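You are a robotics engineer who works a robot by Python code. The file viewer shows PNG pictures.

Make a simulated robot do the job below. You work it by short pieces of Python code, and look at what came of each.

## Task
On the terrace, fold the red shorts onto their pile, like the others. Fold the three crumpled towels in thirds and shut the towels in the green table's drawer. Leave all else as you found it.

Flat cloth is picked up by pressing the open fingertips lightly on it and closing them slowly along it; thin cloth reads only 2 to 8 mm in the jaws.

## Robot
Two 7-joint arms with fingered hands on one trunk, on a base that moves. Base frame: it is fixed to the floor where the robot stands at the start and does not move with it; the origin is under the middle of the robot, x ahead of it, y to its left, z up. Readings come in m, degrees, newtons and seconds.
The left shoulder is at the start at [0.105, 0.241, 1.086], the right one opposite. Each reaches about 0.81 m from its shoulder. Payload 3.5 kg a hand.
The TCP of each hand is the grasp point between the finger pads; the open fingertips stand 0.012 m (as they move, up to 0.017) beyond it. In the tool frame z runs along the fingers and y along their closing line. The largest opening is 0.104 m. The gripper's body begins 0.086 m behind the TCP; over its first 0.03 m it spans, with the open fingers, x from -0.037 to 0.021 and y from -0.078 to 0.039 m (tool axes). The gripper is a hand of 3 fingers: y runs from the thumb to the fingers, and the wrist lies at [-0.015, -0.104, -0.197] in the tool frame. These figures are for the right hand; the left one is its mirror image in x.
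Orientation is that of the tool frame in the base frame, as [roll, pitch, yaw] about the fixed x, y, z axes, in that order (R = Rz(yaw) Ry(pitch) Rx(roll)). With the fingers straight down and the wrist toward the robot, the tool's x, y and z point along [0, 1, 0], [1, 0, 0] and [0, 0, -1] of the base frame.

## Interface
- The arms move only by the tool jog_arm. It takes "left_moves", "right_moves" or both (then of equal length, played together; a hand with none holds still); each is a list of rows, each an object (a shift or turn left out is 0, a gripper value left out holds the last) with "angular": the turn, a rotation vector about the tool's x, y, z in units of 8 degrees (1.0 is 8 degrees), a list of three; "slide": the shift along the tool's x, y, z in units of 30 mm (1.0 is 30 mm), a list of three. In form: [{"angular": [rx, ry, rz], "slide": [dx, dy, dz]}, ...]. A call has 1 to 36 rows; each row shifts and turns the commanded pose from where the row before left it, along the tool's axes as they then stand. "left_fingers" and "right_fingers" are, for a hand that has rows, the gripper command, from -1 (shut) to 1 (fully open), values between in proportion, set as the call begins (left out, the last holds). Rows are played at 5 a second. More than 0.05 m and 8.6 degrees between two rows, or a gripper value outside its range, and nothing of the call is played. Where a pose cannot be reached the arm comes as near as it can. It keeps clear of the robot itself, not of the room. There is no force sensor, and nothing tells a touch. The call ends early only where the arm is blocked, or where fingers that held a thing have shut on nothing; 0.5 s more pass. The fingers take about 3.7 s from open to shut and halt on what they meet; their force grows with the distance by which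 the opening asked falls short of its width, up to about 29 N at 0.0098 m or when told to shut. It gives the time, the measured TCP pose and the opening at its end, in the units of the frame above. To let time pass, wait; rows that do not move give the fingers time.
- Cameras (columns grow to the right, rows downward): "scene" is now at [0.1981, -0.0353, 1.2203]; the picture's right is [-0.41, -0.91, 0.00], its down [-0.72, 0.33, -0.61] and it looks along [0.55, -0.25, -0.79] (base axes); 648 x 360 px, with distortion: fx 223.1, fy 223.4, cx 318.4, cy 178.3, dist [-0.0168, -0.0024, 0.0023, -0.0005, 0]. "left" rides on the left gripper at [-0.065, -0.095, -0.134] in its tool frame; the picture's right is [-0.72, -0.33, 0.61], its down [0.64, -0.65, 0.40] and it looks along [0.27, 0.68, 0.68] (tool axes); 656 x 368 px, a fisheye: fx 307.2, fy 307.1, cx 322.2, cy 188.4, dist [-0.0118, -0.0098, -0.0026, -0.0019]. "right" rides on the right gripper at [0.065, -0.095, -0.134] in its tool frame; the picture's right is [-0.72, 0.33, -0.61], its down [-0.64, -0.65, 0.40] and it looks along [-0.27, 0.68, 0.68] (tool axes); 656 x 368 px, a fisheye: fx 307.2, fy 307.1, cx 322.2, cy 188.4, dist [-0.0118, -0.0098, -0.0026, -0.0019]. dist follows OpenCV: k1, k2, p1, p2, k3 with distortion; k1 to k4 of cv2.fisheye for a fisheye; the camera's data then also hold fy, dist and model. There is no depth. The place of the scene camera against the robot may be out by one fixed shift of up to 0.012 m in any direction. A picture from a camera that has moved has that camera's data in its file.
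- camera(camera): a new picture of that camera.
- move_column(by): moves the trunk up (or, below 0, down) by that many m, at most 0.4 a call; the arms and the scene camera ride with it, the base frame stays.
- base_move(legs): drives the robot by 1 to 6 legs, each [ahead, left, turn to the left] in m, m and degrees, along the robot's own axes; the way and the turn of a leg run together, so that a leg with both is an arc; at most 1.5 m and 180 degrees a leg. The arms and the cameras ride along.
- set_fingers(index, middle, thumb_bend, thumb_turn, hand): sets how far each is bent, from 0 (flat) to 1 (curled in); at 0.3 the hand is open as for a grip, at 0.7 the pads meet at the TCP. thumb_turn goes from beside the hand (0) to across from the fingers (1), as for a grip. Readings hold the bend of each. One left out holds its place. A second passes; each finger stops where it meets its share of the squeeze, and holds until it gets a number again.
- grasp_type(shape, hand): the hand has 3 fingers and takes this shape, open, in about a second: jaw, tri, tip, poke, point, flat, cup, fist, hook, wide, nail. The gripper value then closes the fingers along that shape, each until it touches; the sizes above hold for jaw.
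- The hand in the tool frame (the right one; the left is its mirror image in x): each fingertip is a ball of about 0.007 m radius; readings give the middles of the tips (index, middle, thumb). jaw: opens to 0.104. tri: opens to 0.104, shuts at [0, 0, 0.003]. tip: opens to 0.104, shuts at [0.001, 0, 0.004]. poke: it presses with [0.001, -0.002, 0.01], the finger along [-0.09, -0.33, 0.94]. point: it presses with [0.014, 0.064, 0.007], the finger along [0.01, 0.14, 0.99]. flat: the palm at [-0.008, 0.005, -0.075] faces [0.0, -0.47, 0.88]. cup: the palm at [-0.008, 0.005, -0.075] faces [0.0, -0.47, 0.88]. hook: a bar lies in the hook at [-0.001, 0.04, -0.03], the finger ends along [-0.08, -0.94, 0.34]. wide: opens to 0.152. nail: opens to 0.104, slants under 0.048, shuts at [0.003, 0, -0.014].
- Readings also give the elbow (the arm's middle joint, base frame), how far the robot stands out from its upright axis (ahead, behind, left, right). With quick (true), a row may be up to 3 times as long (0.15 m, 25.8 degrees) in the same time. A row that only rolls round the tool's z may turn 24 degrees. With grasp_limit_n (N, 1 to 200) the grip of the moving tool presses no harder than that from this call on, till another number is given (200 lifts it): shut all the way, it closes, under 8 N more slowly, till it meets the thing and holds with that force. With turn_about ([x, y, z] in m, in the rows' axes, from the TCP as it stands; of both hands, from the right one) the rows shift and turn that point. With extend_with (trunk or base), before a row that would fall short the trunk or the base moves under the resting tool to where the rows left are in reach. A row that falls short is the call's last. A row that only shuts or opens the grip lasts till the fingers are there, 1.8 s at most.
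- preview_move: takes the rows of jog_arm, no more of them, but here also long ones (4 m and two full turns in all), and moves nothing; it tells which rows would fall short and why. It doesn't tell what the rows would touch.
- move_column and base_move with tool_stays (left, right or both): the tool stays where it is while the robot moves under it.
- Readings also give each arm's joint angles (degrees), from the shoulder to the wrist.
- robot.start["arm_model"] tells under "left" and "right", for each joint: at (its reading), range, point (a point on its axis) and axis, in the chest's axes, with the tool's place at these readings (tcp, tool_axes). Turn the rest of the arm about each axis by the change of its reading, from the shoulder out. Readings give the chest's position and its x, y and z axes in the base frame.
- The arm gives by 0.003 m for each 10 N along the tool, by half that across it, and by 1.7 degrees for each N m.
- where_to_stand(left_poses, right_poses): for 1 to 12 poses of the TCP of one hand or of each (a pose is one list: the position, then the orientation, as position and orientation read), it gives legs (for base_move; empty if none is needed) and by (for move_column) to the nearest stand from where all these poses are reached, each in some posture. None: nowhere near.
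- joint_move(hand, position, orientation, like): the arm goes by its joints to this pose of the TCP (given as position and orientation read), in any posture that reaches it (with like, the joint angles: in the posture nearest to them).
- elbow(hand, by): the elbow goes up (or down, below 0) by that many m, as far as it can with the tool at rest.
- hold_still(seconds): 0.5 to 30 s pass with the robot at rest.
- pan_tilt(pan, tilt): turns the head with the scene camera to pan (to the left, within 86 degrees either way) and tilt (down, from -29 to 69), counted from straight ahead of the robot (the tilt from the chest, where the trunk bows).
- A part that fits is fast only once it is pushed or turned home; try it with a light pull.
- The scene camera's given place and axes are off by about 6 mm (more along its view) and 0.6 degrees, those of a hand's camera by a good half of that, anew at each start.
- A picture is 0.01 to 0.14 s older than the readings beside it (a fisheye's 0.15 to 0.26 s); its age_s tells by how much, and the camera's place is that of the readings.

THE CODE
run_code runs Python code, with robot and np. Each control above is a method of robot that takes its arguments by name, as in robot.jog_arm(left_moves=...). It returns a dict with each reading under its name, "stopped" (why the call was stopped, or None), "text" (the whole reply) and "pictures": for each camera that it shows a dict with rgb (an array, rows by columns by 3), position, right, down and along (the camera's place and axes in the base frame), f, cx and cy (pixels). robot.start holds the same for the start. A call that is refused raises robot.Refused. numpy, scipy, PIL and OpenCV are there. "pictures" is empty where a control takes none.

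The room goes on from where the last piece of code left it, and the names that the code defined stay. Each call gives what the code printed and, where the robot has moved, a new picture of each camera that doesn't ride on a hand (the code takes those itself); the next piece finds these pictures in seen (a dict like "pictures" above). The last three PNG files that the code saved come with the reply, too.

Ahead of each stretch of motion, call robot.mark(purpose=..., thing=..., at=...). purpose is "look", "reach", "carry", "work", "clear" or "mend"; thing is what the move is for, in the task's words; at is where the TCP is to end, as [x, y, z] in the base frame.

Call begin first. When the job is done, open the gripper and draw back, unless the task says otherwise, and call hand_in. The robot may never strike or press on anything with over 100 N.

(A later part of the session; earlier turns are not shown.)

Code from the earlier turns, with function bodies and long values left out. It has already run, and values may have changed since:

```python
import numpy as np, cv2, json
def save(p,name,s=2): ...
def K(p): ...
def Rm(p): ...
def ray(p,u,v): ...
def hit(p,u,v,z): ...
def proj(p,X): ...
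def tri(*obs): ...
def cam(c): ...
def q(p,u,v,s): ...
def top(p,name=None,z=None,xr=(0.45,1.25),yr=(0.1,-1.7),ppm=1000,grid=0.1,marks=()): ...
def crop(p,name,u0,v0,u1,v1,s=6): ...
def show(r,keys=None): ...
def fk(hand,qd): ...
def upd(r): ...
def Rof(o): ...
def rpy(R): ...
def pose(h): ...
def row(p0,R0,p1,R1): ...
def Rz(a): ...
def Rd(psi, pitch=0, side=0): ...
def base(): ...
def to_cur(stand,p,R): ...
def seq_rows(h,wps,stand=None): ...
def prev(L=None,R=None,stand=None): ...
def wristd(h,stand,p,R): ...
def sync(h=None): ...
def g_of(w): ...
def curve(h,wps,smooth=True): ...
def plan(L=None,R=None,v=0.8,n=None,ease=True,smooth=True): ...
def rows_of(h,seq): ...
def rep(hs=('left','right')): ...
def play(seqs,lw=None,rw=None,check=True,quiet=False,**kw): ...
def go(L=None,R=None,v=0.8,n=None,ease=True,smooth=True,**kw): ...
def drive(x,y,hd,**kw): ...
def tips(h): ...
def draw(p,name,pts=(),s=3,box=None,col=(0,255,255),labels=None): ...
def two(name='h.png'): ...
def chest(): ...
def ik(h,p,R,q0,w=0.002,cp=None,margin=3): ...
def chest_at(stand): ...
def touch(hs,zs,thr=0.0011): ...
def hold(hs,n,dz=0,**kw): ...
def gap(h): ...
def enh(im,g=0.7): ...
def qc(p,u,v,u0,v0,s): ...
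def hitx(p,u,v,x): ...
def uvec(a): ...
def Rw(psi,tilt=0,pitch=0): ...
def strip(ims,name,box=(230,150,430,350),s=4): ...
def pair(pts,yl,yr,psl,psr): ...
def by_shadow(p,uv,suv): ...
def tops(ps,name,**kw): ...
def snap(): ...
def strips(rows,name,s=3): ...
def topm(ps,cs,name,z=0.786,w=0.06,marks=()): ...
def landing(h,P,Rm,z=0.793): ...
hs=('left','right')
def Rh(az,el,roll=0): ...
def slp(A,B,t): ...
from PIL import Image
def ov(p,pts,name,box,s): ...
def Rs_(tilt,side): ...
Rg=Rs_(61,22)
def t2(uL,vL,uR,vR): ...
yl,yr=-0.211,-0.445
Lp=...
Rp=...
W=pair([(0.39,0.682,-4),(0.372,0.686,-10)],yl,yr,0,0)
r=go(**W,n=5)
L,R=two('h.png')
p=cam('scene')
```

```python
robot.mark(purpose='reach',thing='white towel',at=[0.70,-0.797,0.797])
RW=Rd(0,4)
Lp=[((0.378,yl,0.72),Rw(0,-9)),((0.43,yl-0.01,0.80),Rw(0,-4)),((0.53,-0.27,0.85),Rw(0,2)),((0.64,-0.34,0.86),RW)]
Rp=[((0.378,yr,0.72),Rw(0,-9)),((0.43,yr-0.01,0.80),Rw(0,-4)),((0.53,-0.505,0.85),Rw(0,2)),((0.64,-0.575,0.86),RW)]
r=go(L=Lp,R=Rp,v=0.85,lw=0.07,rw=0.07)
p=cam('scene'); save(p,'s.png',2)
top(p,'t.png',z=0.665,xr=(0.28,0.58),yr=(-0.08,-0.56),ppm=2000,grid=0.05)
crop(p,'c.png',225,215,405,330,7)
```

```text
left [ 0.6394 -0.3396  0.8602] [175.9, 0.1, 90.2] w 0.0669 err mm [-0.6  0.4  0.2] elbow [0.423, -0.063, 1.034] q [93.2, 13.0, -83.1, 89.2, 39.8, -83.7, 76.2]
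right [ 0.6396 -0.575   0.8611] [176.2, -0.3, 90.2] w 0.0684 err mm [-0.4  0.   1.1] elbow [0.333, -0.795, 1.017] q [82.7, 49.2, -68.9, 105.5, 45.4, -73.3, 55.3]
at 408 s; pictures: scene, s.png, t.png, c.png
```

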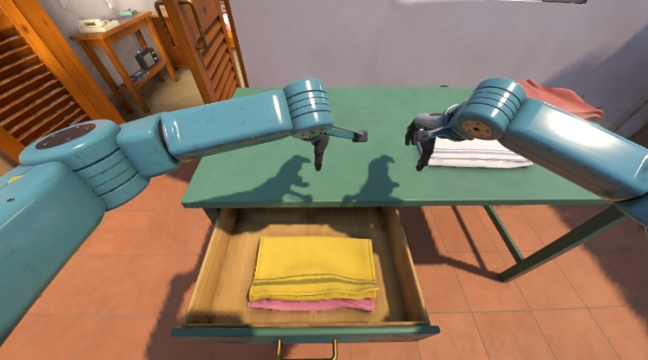

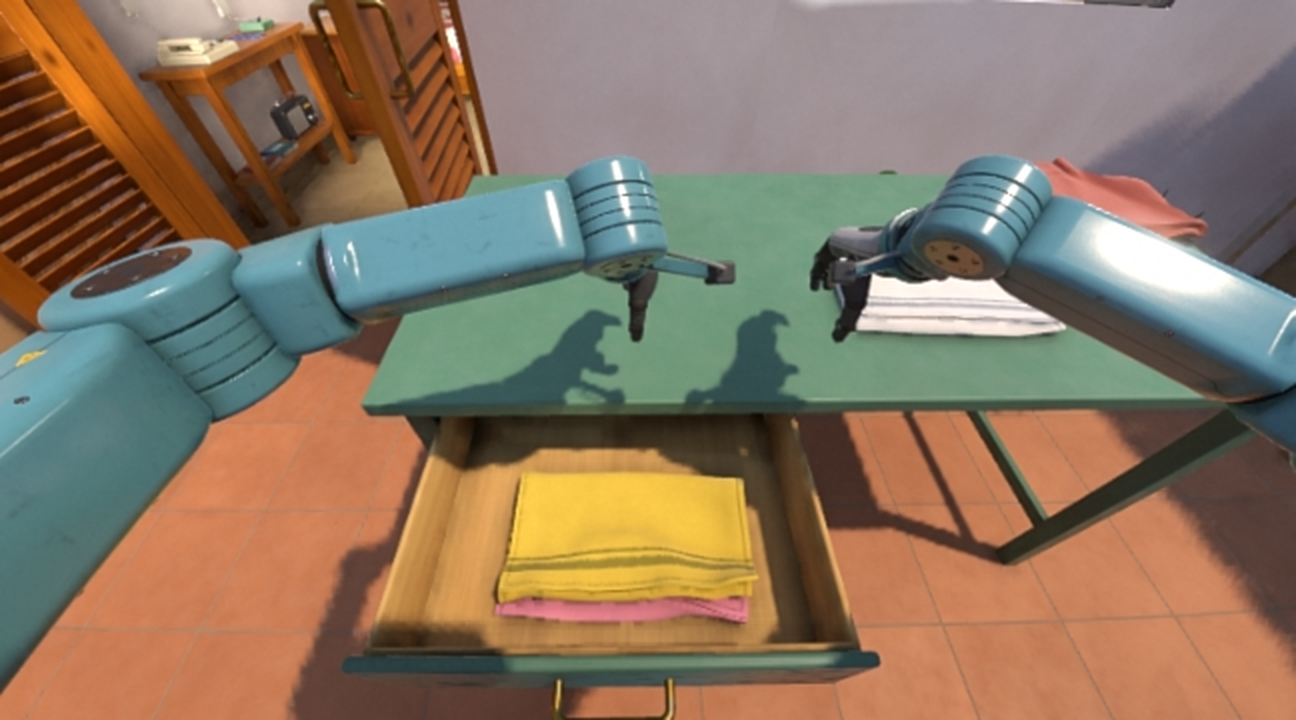

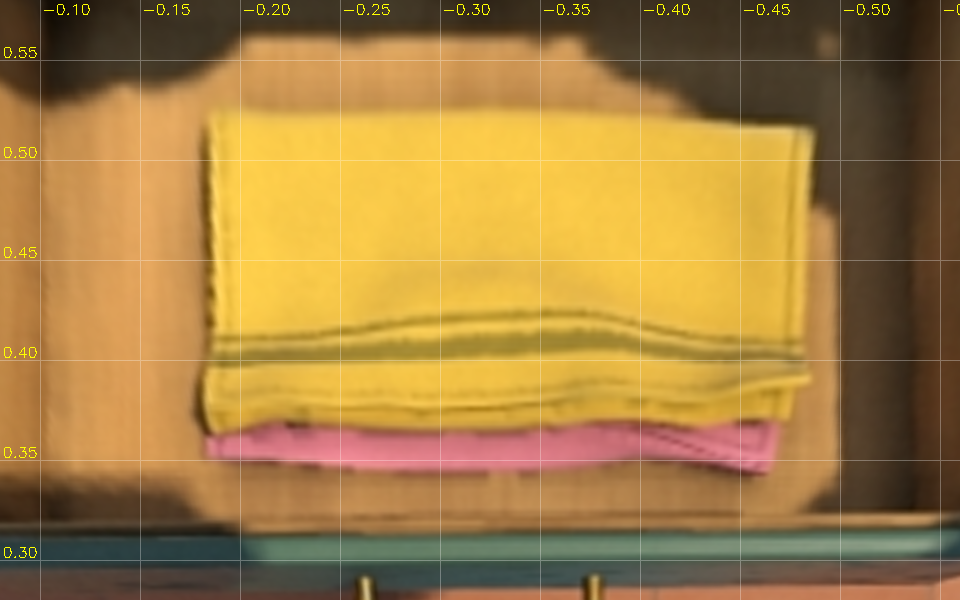

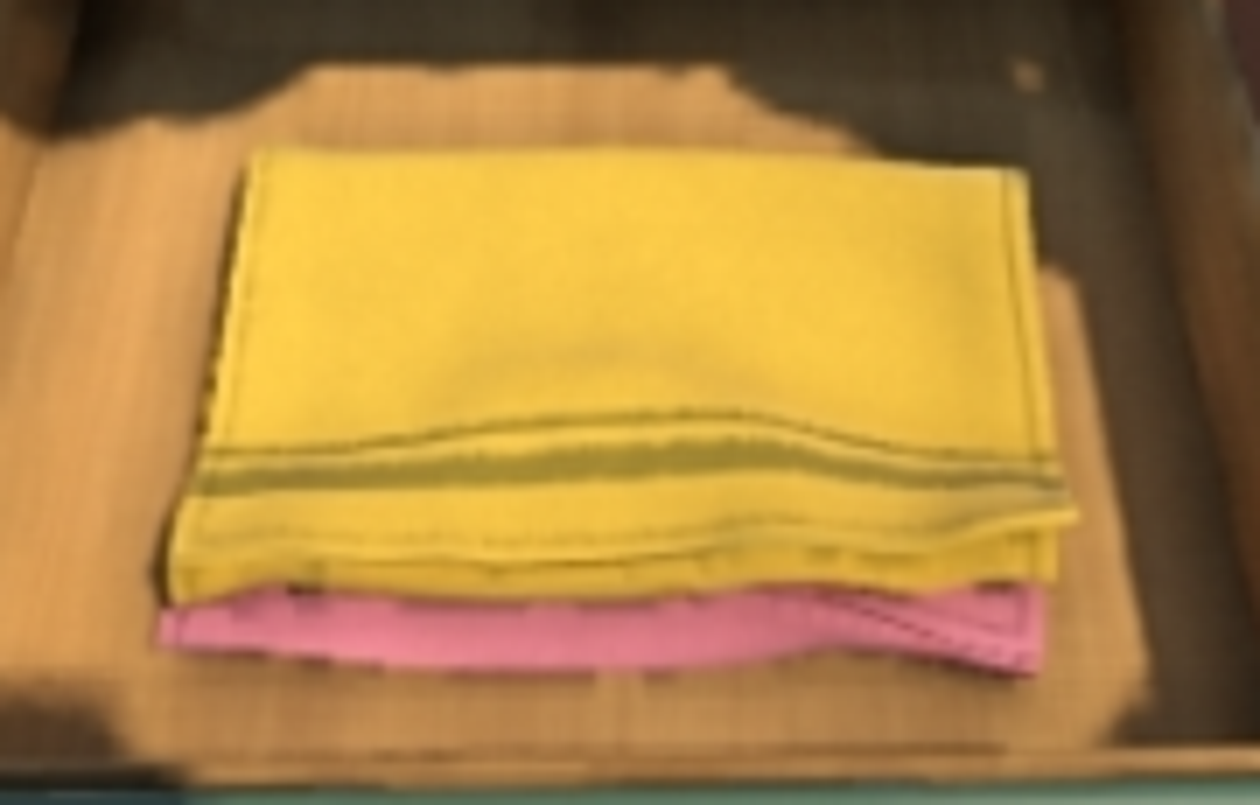

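```python
ims=[]
for z in (0.665,0.68):
    tops([p,L,R],'t.png',z=z,xr=(0.33,0.55),yr=(-0.2,-0.46),ppm=2000,grid=0.02)
    ims.append(np.array(Image.open('t.png')))
print([i.shape for i in ims])
Image.fromarray(np.vstack(ims) if ims[0].shape[1]>ims[0].shape[0] else np.hstack(ims)).save('t.png')
```

```text
[(440, 1560, 3), (440, 1560, 3)]
at 408 s; pictures: t.png
```

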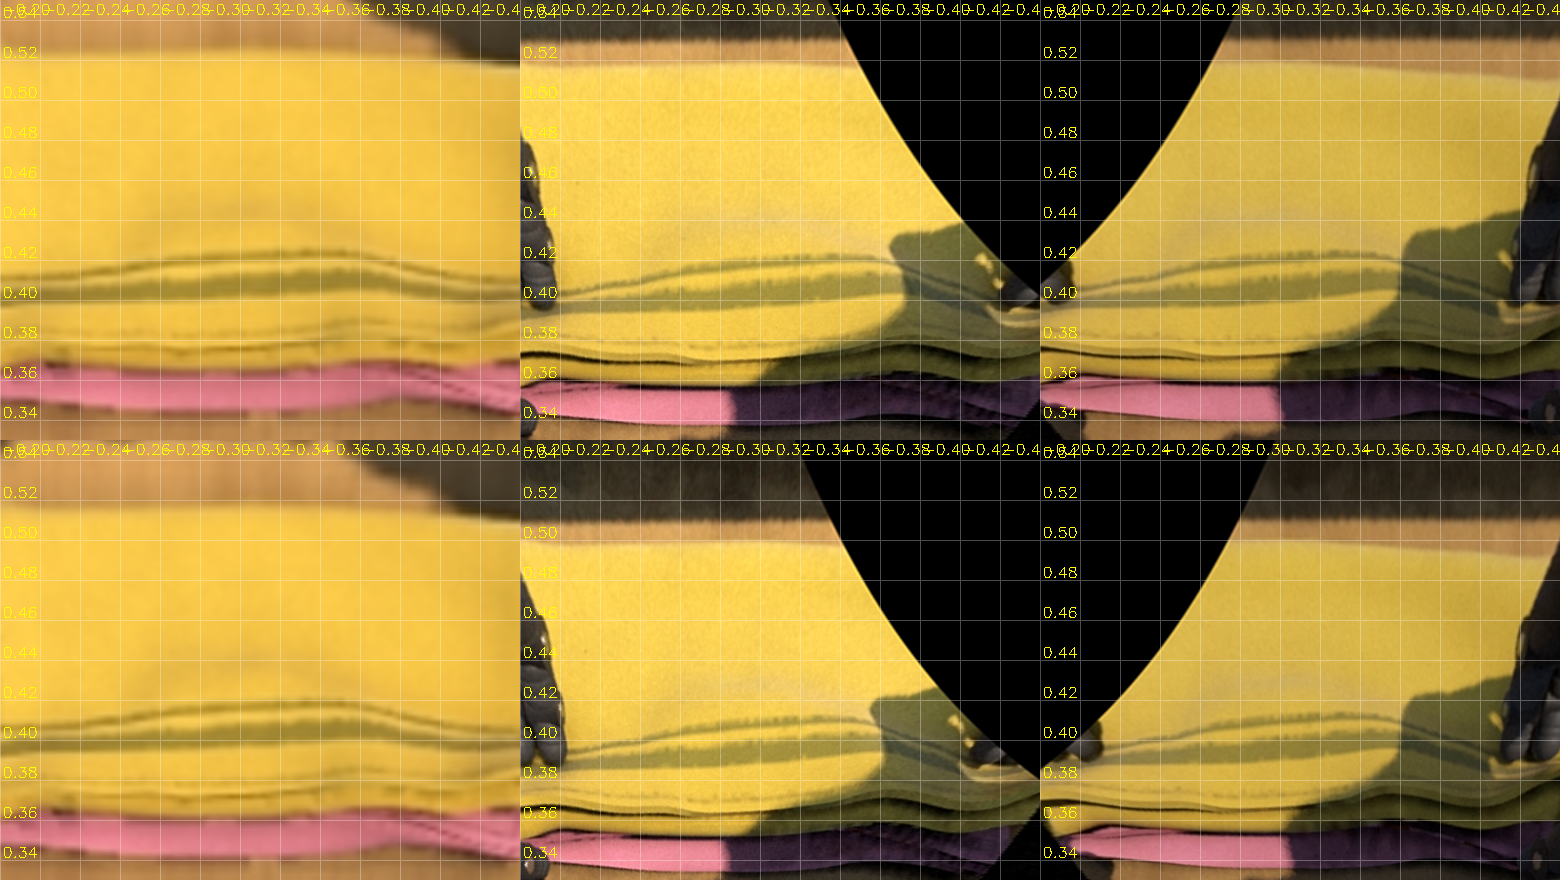

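```python
r=drive(0.023,-0.682,0.2)
print(base())
r=go(L=[((0.685,-0.682,0.848),RW),((0.698,-0.683,0.83),RW)],R=[((0.687,-0.916,0.848),RW),((0.70,-0.917,0.83),RW)],n=5)
L,R=two('h.png')
p=cam('scene'); save(p,'s.png',2)
PL=landing('left',np.array([0.698,-0.683,0.796]),RW); PR=landing('right',np.array([0.70,-0.917,0.796]),RW)
topm([L,R],[np.array([0.698,-0.683,0.795]),np.array([0.70,-0.917,0.795])],'m.png',z=0.793,w=0.075,marks=PL+PR)
```

```text
base [ 0.0252 -0.6832  0.4   ] None
[ 0.0252 -0.6832  0.4   ]
left [ 0.6977 -0.6844  0.8303] [175.9, 0.0, 90.1] w 0.0669 err mm [-0.3 -1.4  0.3] elbow [0.428, -0.434, 1.023] q [91.2, 5.6, -83.2, 69.7, 38.7, -73.1, 68.5]
right [ 0.7001 -0.918   0.8298] [175.9, -0.2, 90.0] w 0.0684 err mm [ 0.1 -1.  -0.2] elbow [0.36, -1.104, 1.004] q [81.3, 43.2, -69.2, 89.6, 44.2, -65.2, 48.6]
at 412 s; pictures: scene, h.png, s.png, m.png
```

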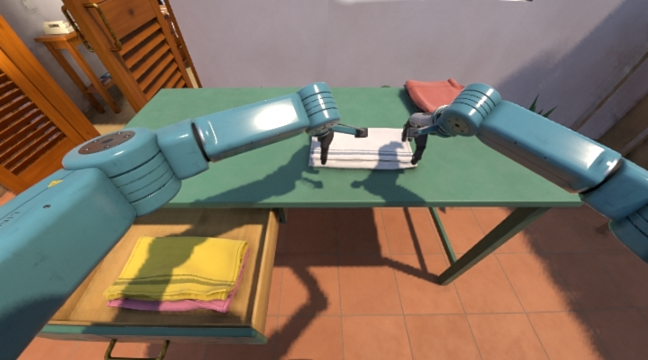

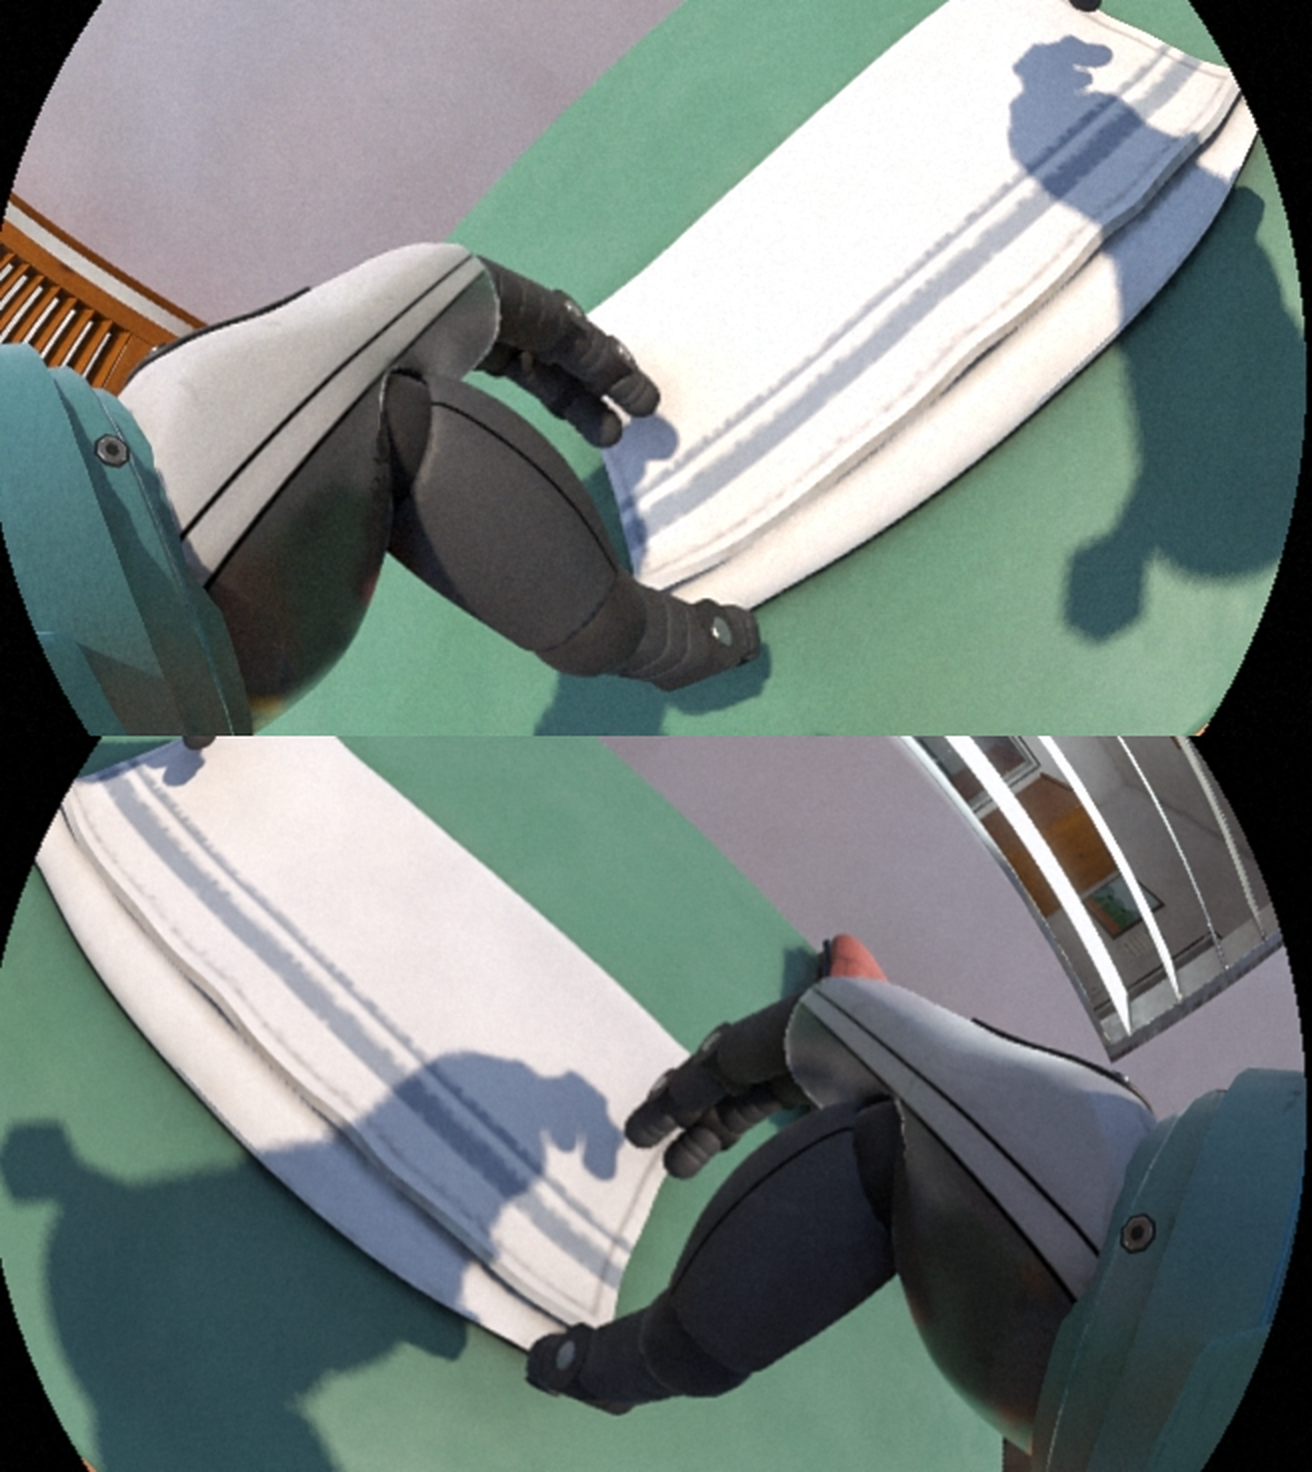

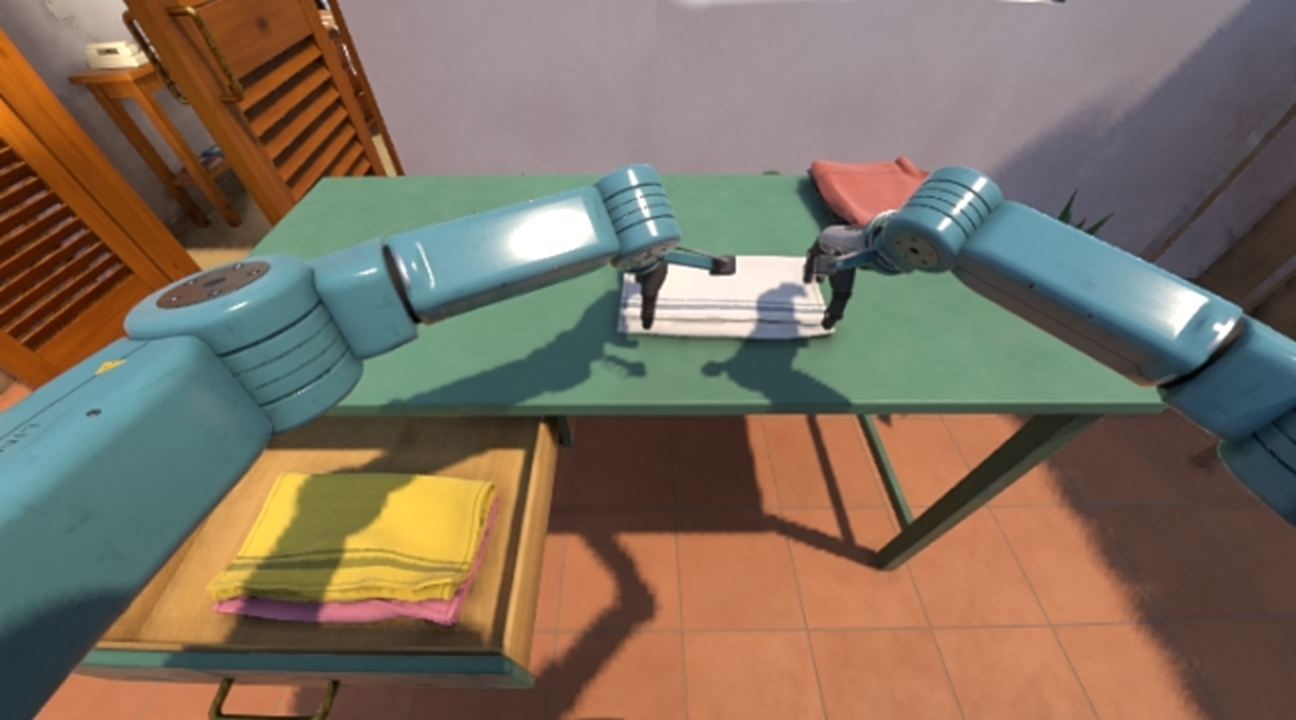

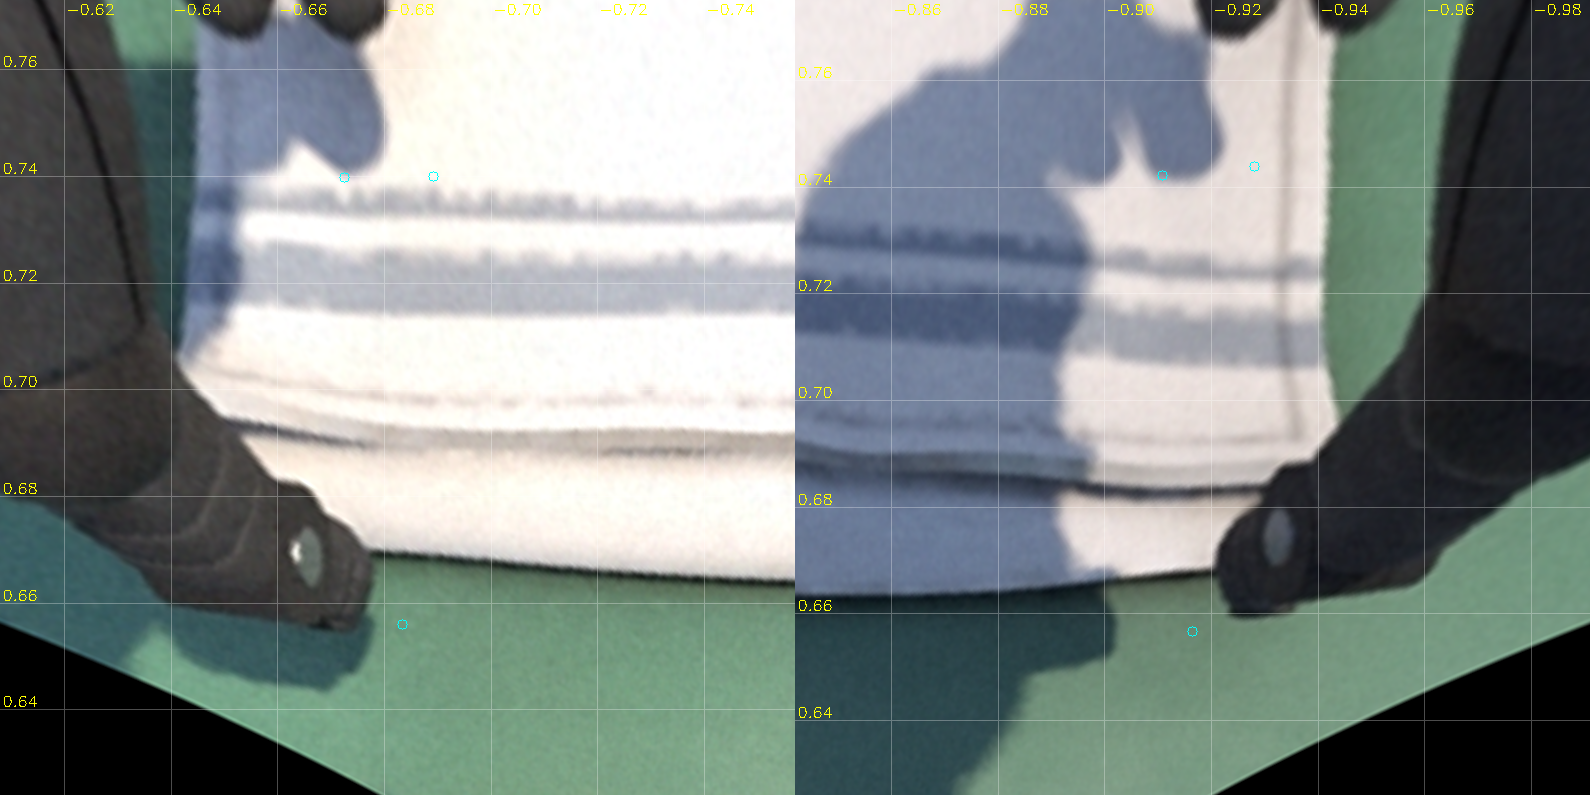

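```python
r=go(L=[((0.697,-0.68,0.812),RW),((0.697,-0.68,0.796),RW)],R=[((0.696,-0.913,0.812),RW),((0.696,-0.913,0.796),RW)],n=6)
print(tips('left'),tips('right'))
ez=[pose(h)[0][2]-0.796 for h in hs]; print(ez)
if max(ez)<0.004:
    hold(hs,7,dz=-0.002,lw=0.034,rw=0.034)
L,R=two('h.png')
```

```text
left [ 0.6971 -0.6811  0.7976] [175.7, 0.0, 90.1] w 0.0673 err mm [ 0.1 -1.1  1.6] elbow [0.423, -0.434, 1.005] q [87.7, 5.7, -84.4, 68.4, 35.5, -70.2, 69.7]
right [ 0.6964 -0.9136  0.7978] [175.6, -0.2, 90.0] w 0.0686 err mm [ 0.4 -0.6  1.8] elbow [0.356, -1.101, 0.989] q [77.7, 42.5, -69.9, 89.0, 40.3, -62.3, 50.8]
[[ 0.7389558  -0.68722696  0.79723646]
 [ 0.73902653 -0.66932681  0.7985478 ]
 [ 0.65505272 -0.68167339  0.79132963]] [[ 0.73847571 -0.90759768  0.79714697]
 [ 0.73818427 -0.92379716  0.7969677 ]
 [ 0.65305895 -0.91307786  0.791458  ]]
[np.float64(0.0015999999999999348), np.float64(0.0017999999999999128)]
left [ 0.6977 -0.6813  0.7981] [175.5, 0.1, 90.1] w 0.0216 err mm [ 0.7 -1.3  4.1] elbow [0.424, -0.434, 1.009] q [88.8, 5.8, -86.0, 68.4, 36.5, -69.4, 70.6]
right [ 0.6972 -0.9129  0.798 ] [175.4, -0.2, 90.1] w 0.0198 err mm [1.2 0.1 4. ] elbow [0.357, -1.101, 0.988] q [77.6, 42.4, -69.9, 88.9, 40.2, -62.1, 50.8]
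at 416 s; pictures: scene, h.png
```

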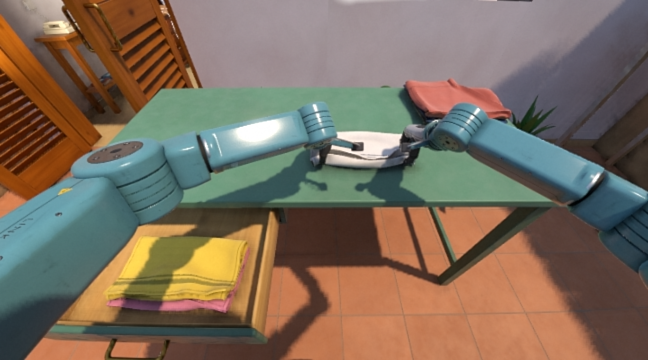

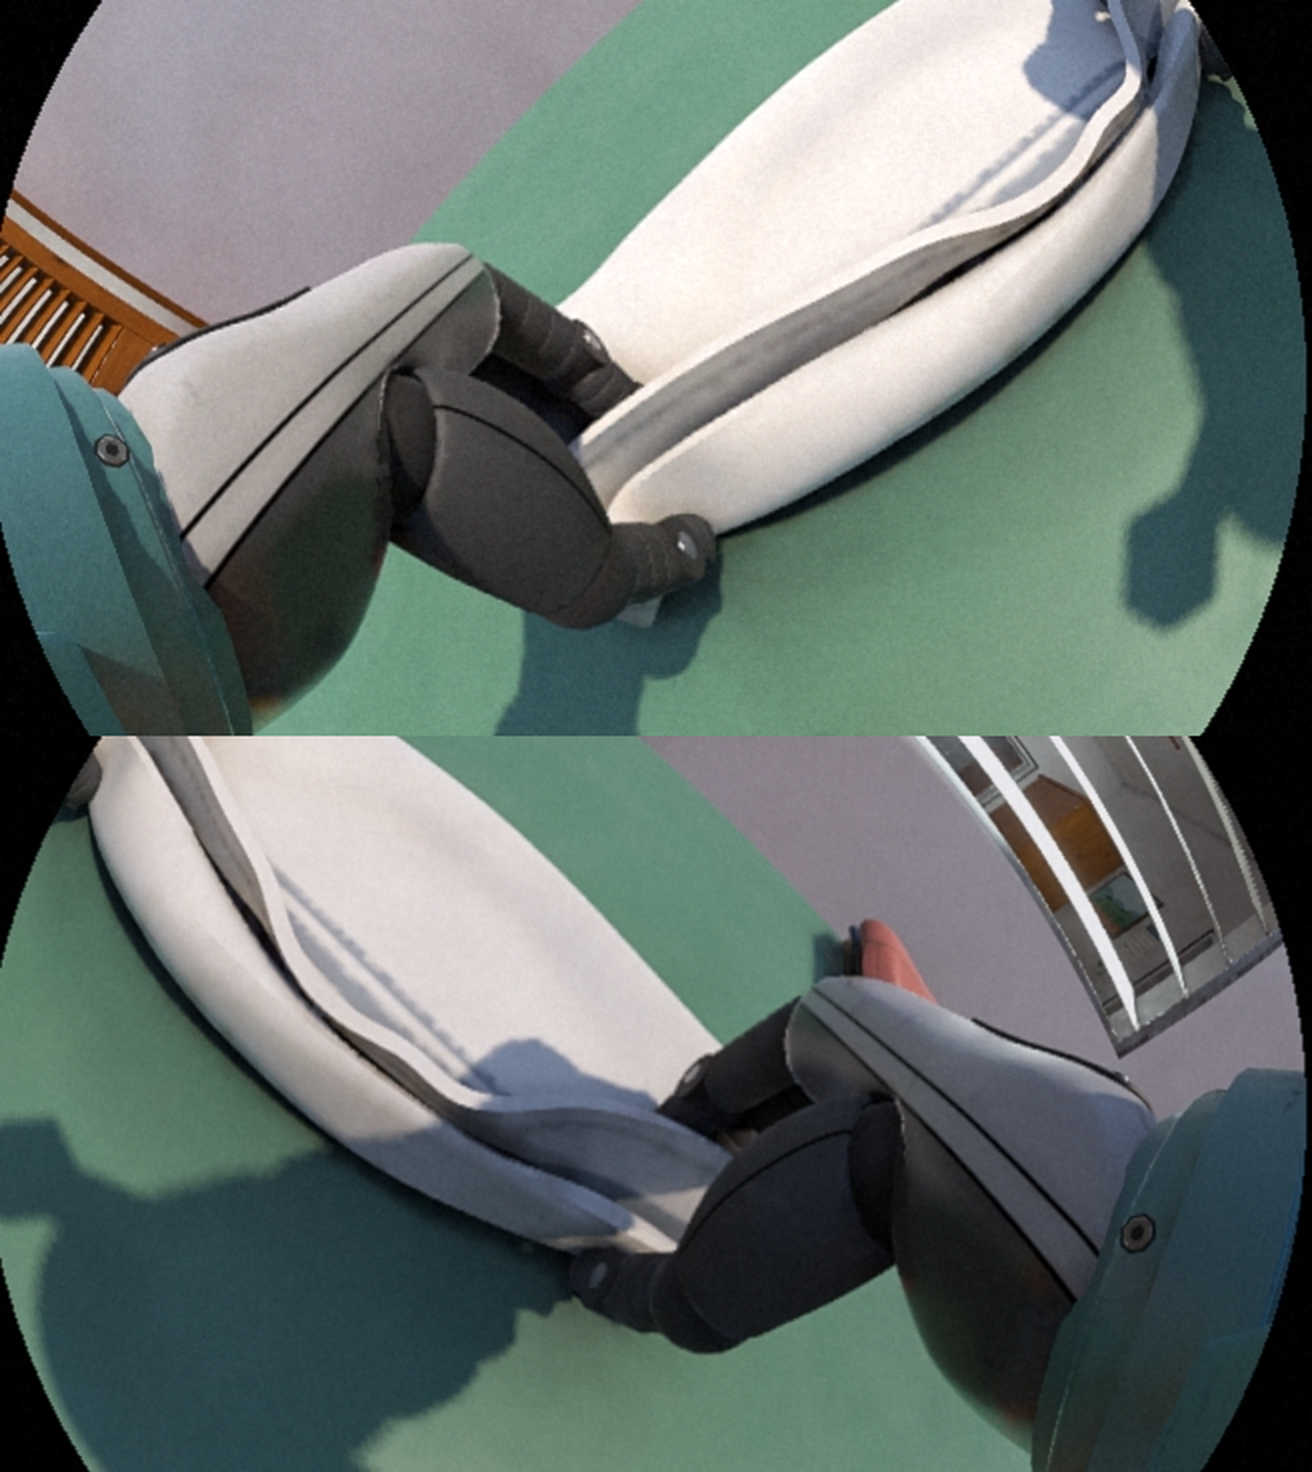

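```python
hold(hs,4,dz=0.001,lw=0,rw=0)
print(gap('left'),gap('right'))
robot.mark(purpose='carry',thing='white towel',at=[0.41,-0.33,0.715])
Lp=[((0.69,-0.68,0.825),Rd(0,8)),((0.665,-0.67,0.89),Rd(0,16)),((0.64,-0.63,0.937),Rd(0,20))]
Rp=[((0.689,-0.913,0.825),Rd(0,8)),((0.664,-0.904,0.89),Rd(0,16)),((0.64,-0.865,0.937),Rd(0,20))]
r=go(L=Lp,R=Rp,v=0.6)
print(gap('left'),gap('right'))
L,R=two('h.png')
p=cam('scene'); save(p,'s.png',2)
```

```text
left [ 0.6972 -0.6826  0.7991] [175.6, 0.2, 90.0] w 0.0112 err mm [ 0.2 -2.6  4.1] elbow [0.424, -0.434, 1.009] q [88.8, 5.7, -85.9, 68.4, 36.7, -69.4, 70.5]
right [ 0.6967 -0.9129  0.7989] [175.3, -0.3, 90.2] w 0.0114 err mm [0.7 0.1 3.9] elbow [0.356, -1.101, 0.989] q [77.7, 42.5, -69.8, 89.2, 40.3, -62.2, 50.8]
0.0191 0.0219
left [ 0.6405 -0.6306  0.9369] [160.2, 0.2, 89.7] w 0.0062 err mm [ 0.5 -0.6 -0.1] elbow [0.417, -0.342, 1.055] q [97.0, 23.4, -82.0, 108.3, 29.4, -88.4, 80.9]
right [ 0.6405 -0.8656  0.9373] [160.1, 0.2, 90.1] w 0.0099 err mm [ 0.5 -0.6  0.3] elbow [0.35, -1.123, 1.023] q [84.6, 47.7, -66.5, 119.5, 30.8, -80.5, 66.1]
0.0181 0.0199
at 420 s; pictures: scene, h.png, s.png
```

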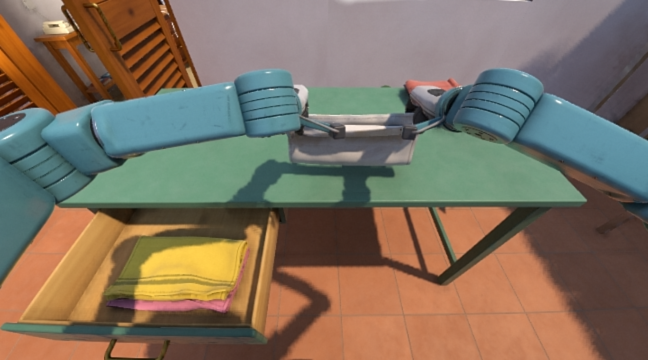

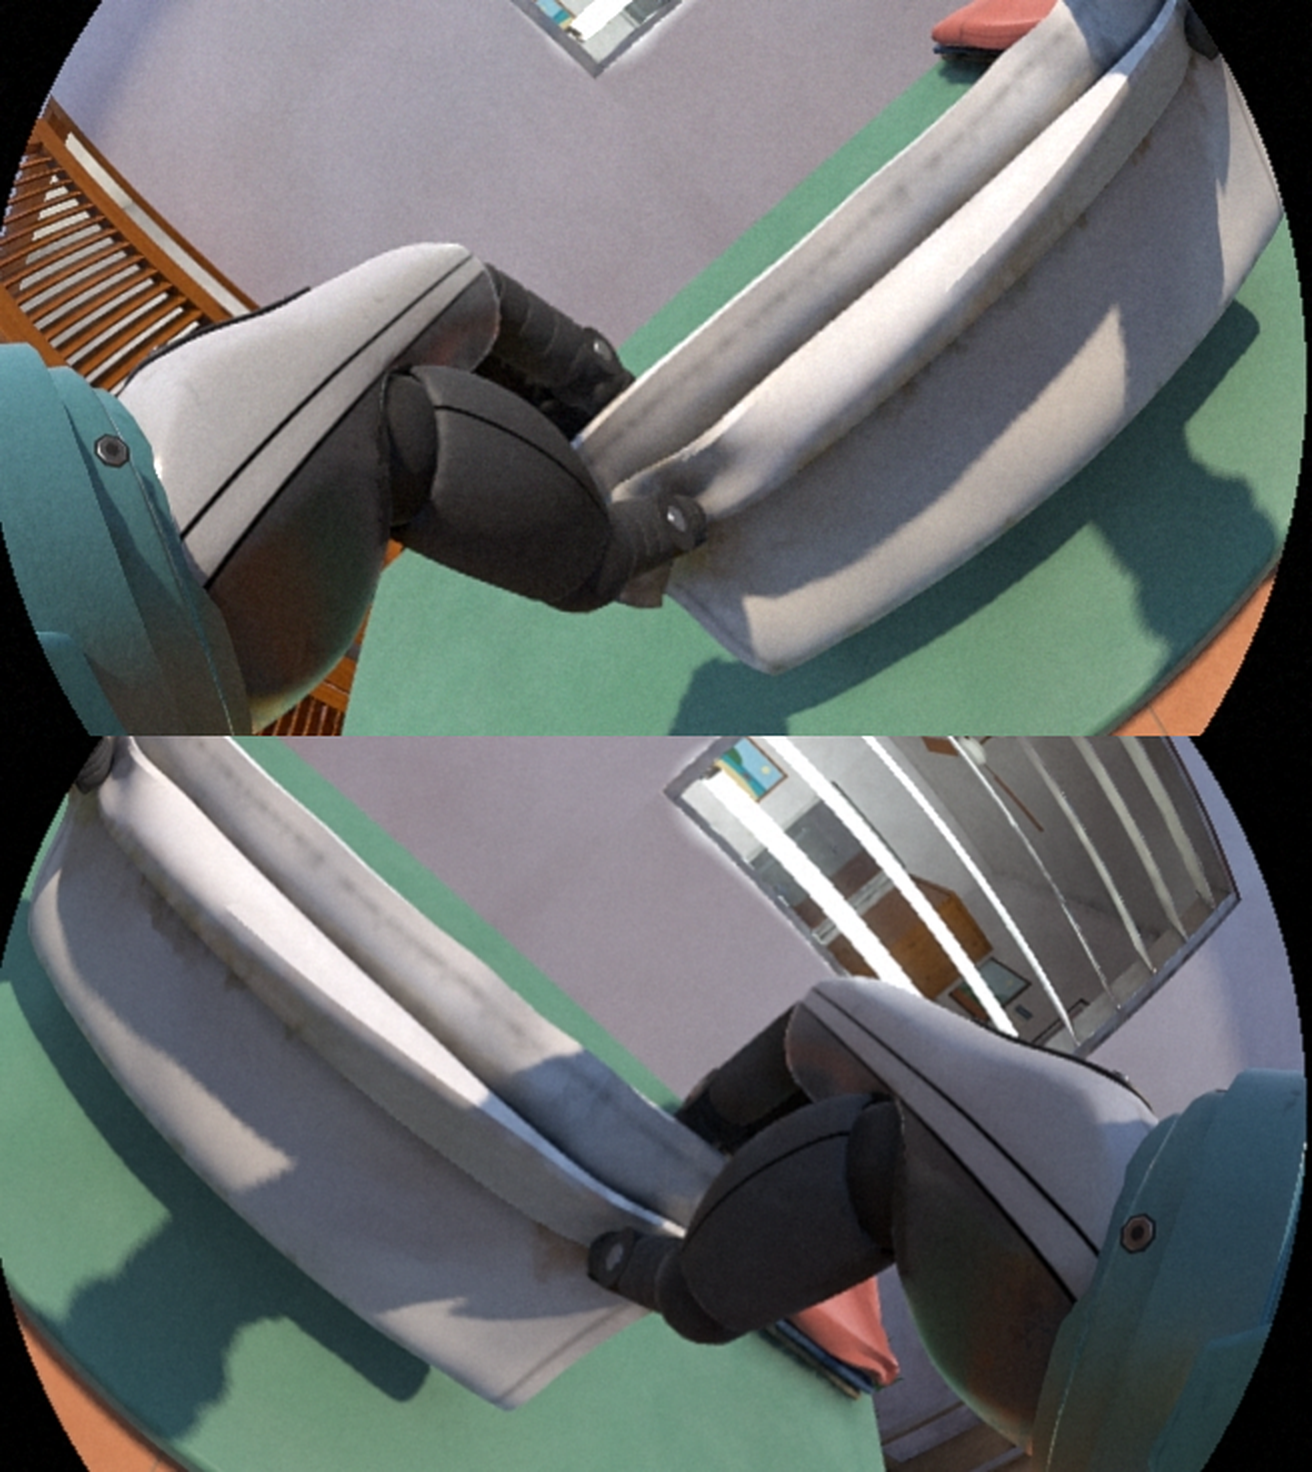

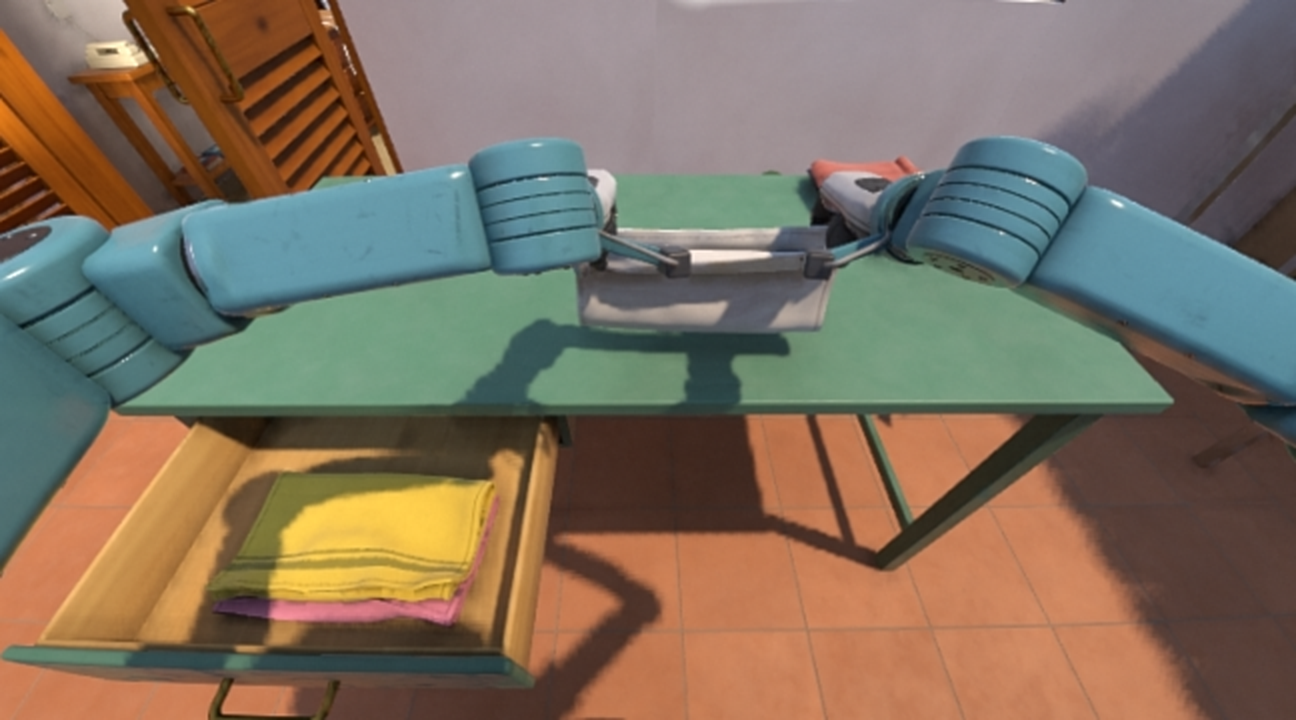

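```python
yl,yr=-0.211,-0.446
W=pair([(0.515,0.90,16),(0.505,0.85,16),(0.503,0.80,20),(0.495,0.782,22),(0.47,0.76,22),(0.44,0.738,20),(0.412,0.72,16),(0.385,0.715,5),(0.385,0.80,5)],yl,yr,0,0)
print(Rg.round(3))
Hh=[((0.30,-0.40,0.82),Rs_(35,12)),((0.24,-0.345,0.79),Rs_(55,20)),((0.222,-0.325,0.73),Rg),((0.225,-0.32,0.695),Rg),((0.262,-0.315,0.68),Rg),((0.40,-0.314,0.68),Rg),((0.56,-0.313,0.68),Rg)]
for st in [(-0.075,-0.265,0.2),(-0.10,-0.265,0.2),(-0.05,-0.265,0.2)]:
    try:
        print(st,prev(W['L'],W['R'],st)); print('  ',prev(None,W['R'][-1:]+Hh,st))
    except Exception as e: print(st,repr(e))
```

```text
[[-0.328  0.485  0.811]
 [ 0.927  0.     0.375]
 [ 0.182  0.875 -0.45 ]]
(-0.075, -0.265, 0.2) every row is in reach
   right hand would fall short: row 2, 3, 4, 5, 6 (row 2: joint 4 at its end (1 is at the shoulder); short by 0.083 m and 27.0 degrees; another posture of the arm reaches the last pose; with extend_with the robot looks for a place from which the rows are in reach)
(-0.1, -0.265, 0.2) every row is in reach
   right hand would fall short: row 2, 3, 4 (row 2: joint 4 at its end (1 is at the shoulder); short by 0.065 m and 21.0 degrees; another posture of the arm reaches the last pose; with extend_with the robot looks for a place from which the rows are in reach)
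(-0.05, -0.265, 0.2) every row is in reach
   right hand would fall short: row 2, 3, 4, 5, 6, 7 (row 2: joint 4 at its end (1 is at the shoulder); short by 0.099 m and 32.0 degrees; another posture of the arm reaches the last pose; with extend_with the robot looks for a place from which the rows are in reach)
at 423 s; pictures: scene
```

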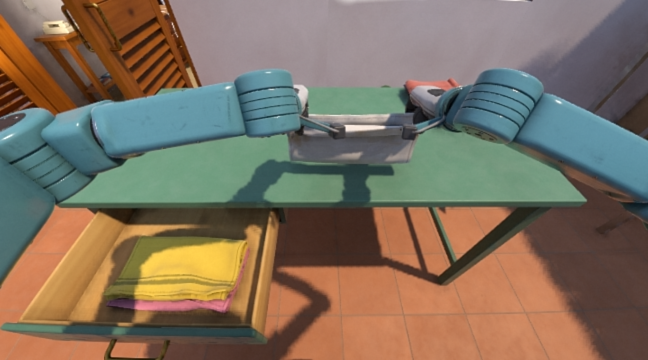

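```python
Hh=[((0.42,-0.42,0.805),Rs_(28,10)),((0.40,-0.38,0.815),Rs_(50,18)),((0.33,-0.35,0.805),Rs_(58,22)),((0.255,-0.34,0.795),Rg),((0.222,-0.33,0.745),Rg),((0.215,-0.32,0.69),Rg),((0.262,-0.315,0.68),Rg),((0.40,-0.314,0.68),Rg),((0.56,-0.313,0.68),Rg)]
for st in [(-0.075,-0.25,0.2),(-0.10,-0.25,0.2),(-0.10,-0.265,0.2),(-0.12,-0.265,0.2)]:
    print(st,prev(W['L'],W['R'],st)); print('  ',prev(None,W['R'][-1:]+Hh,st))
L,R=two('h.png'); p=cam('scene'); crop(p,'c.png',270,80,450,180,7)
```

```text
(-0.075, -0.25, 0.2) every row is in reach
   every row is in reach
(-0.1, -0.25, 0.2) every row is in reach
   every row is in reach
(-0.1, -0.265, 0.2) every row is in reach
   every row is in reach
(-0.12, -0.265, 0.2) every row is in reach
   every row is in reach
at 423 s; pictures: scene, h.png, c.png
```

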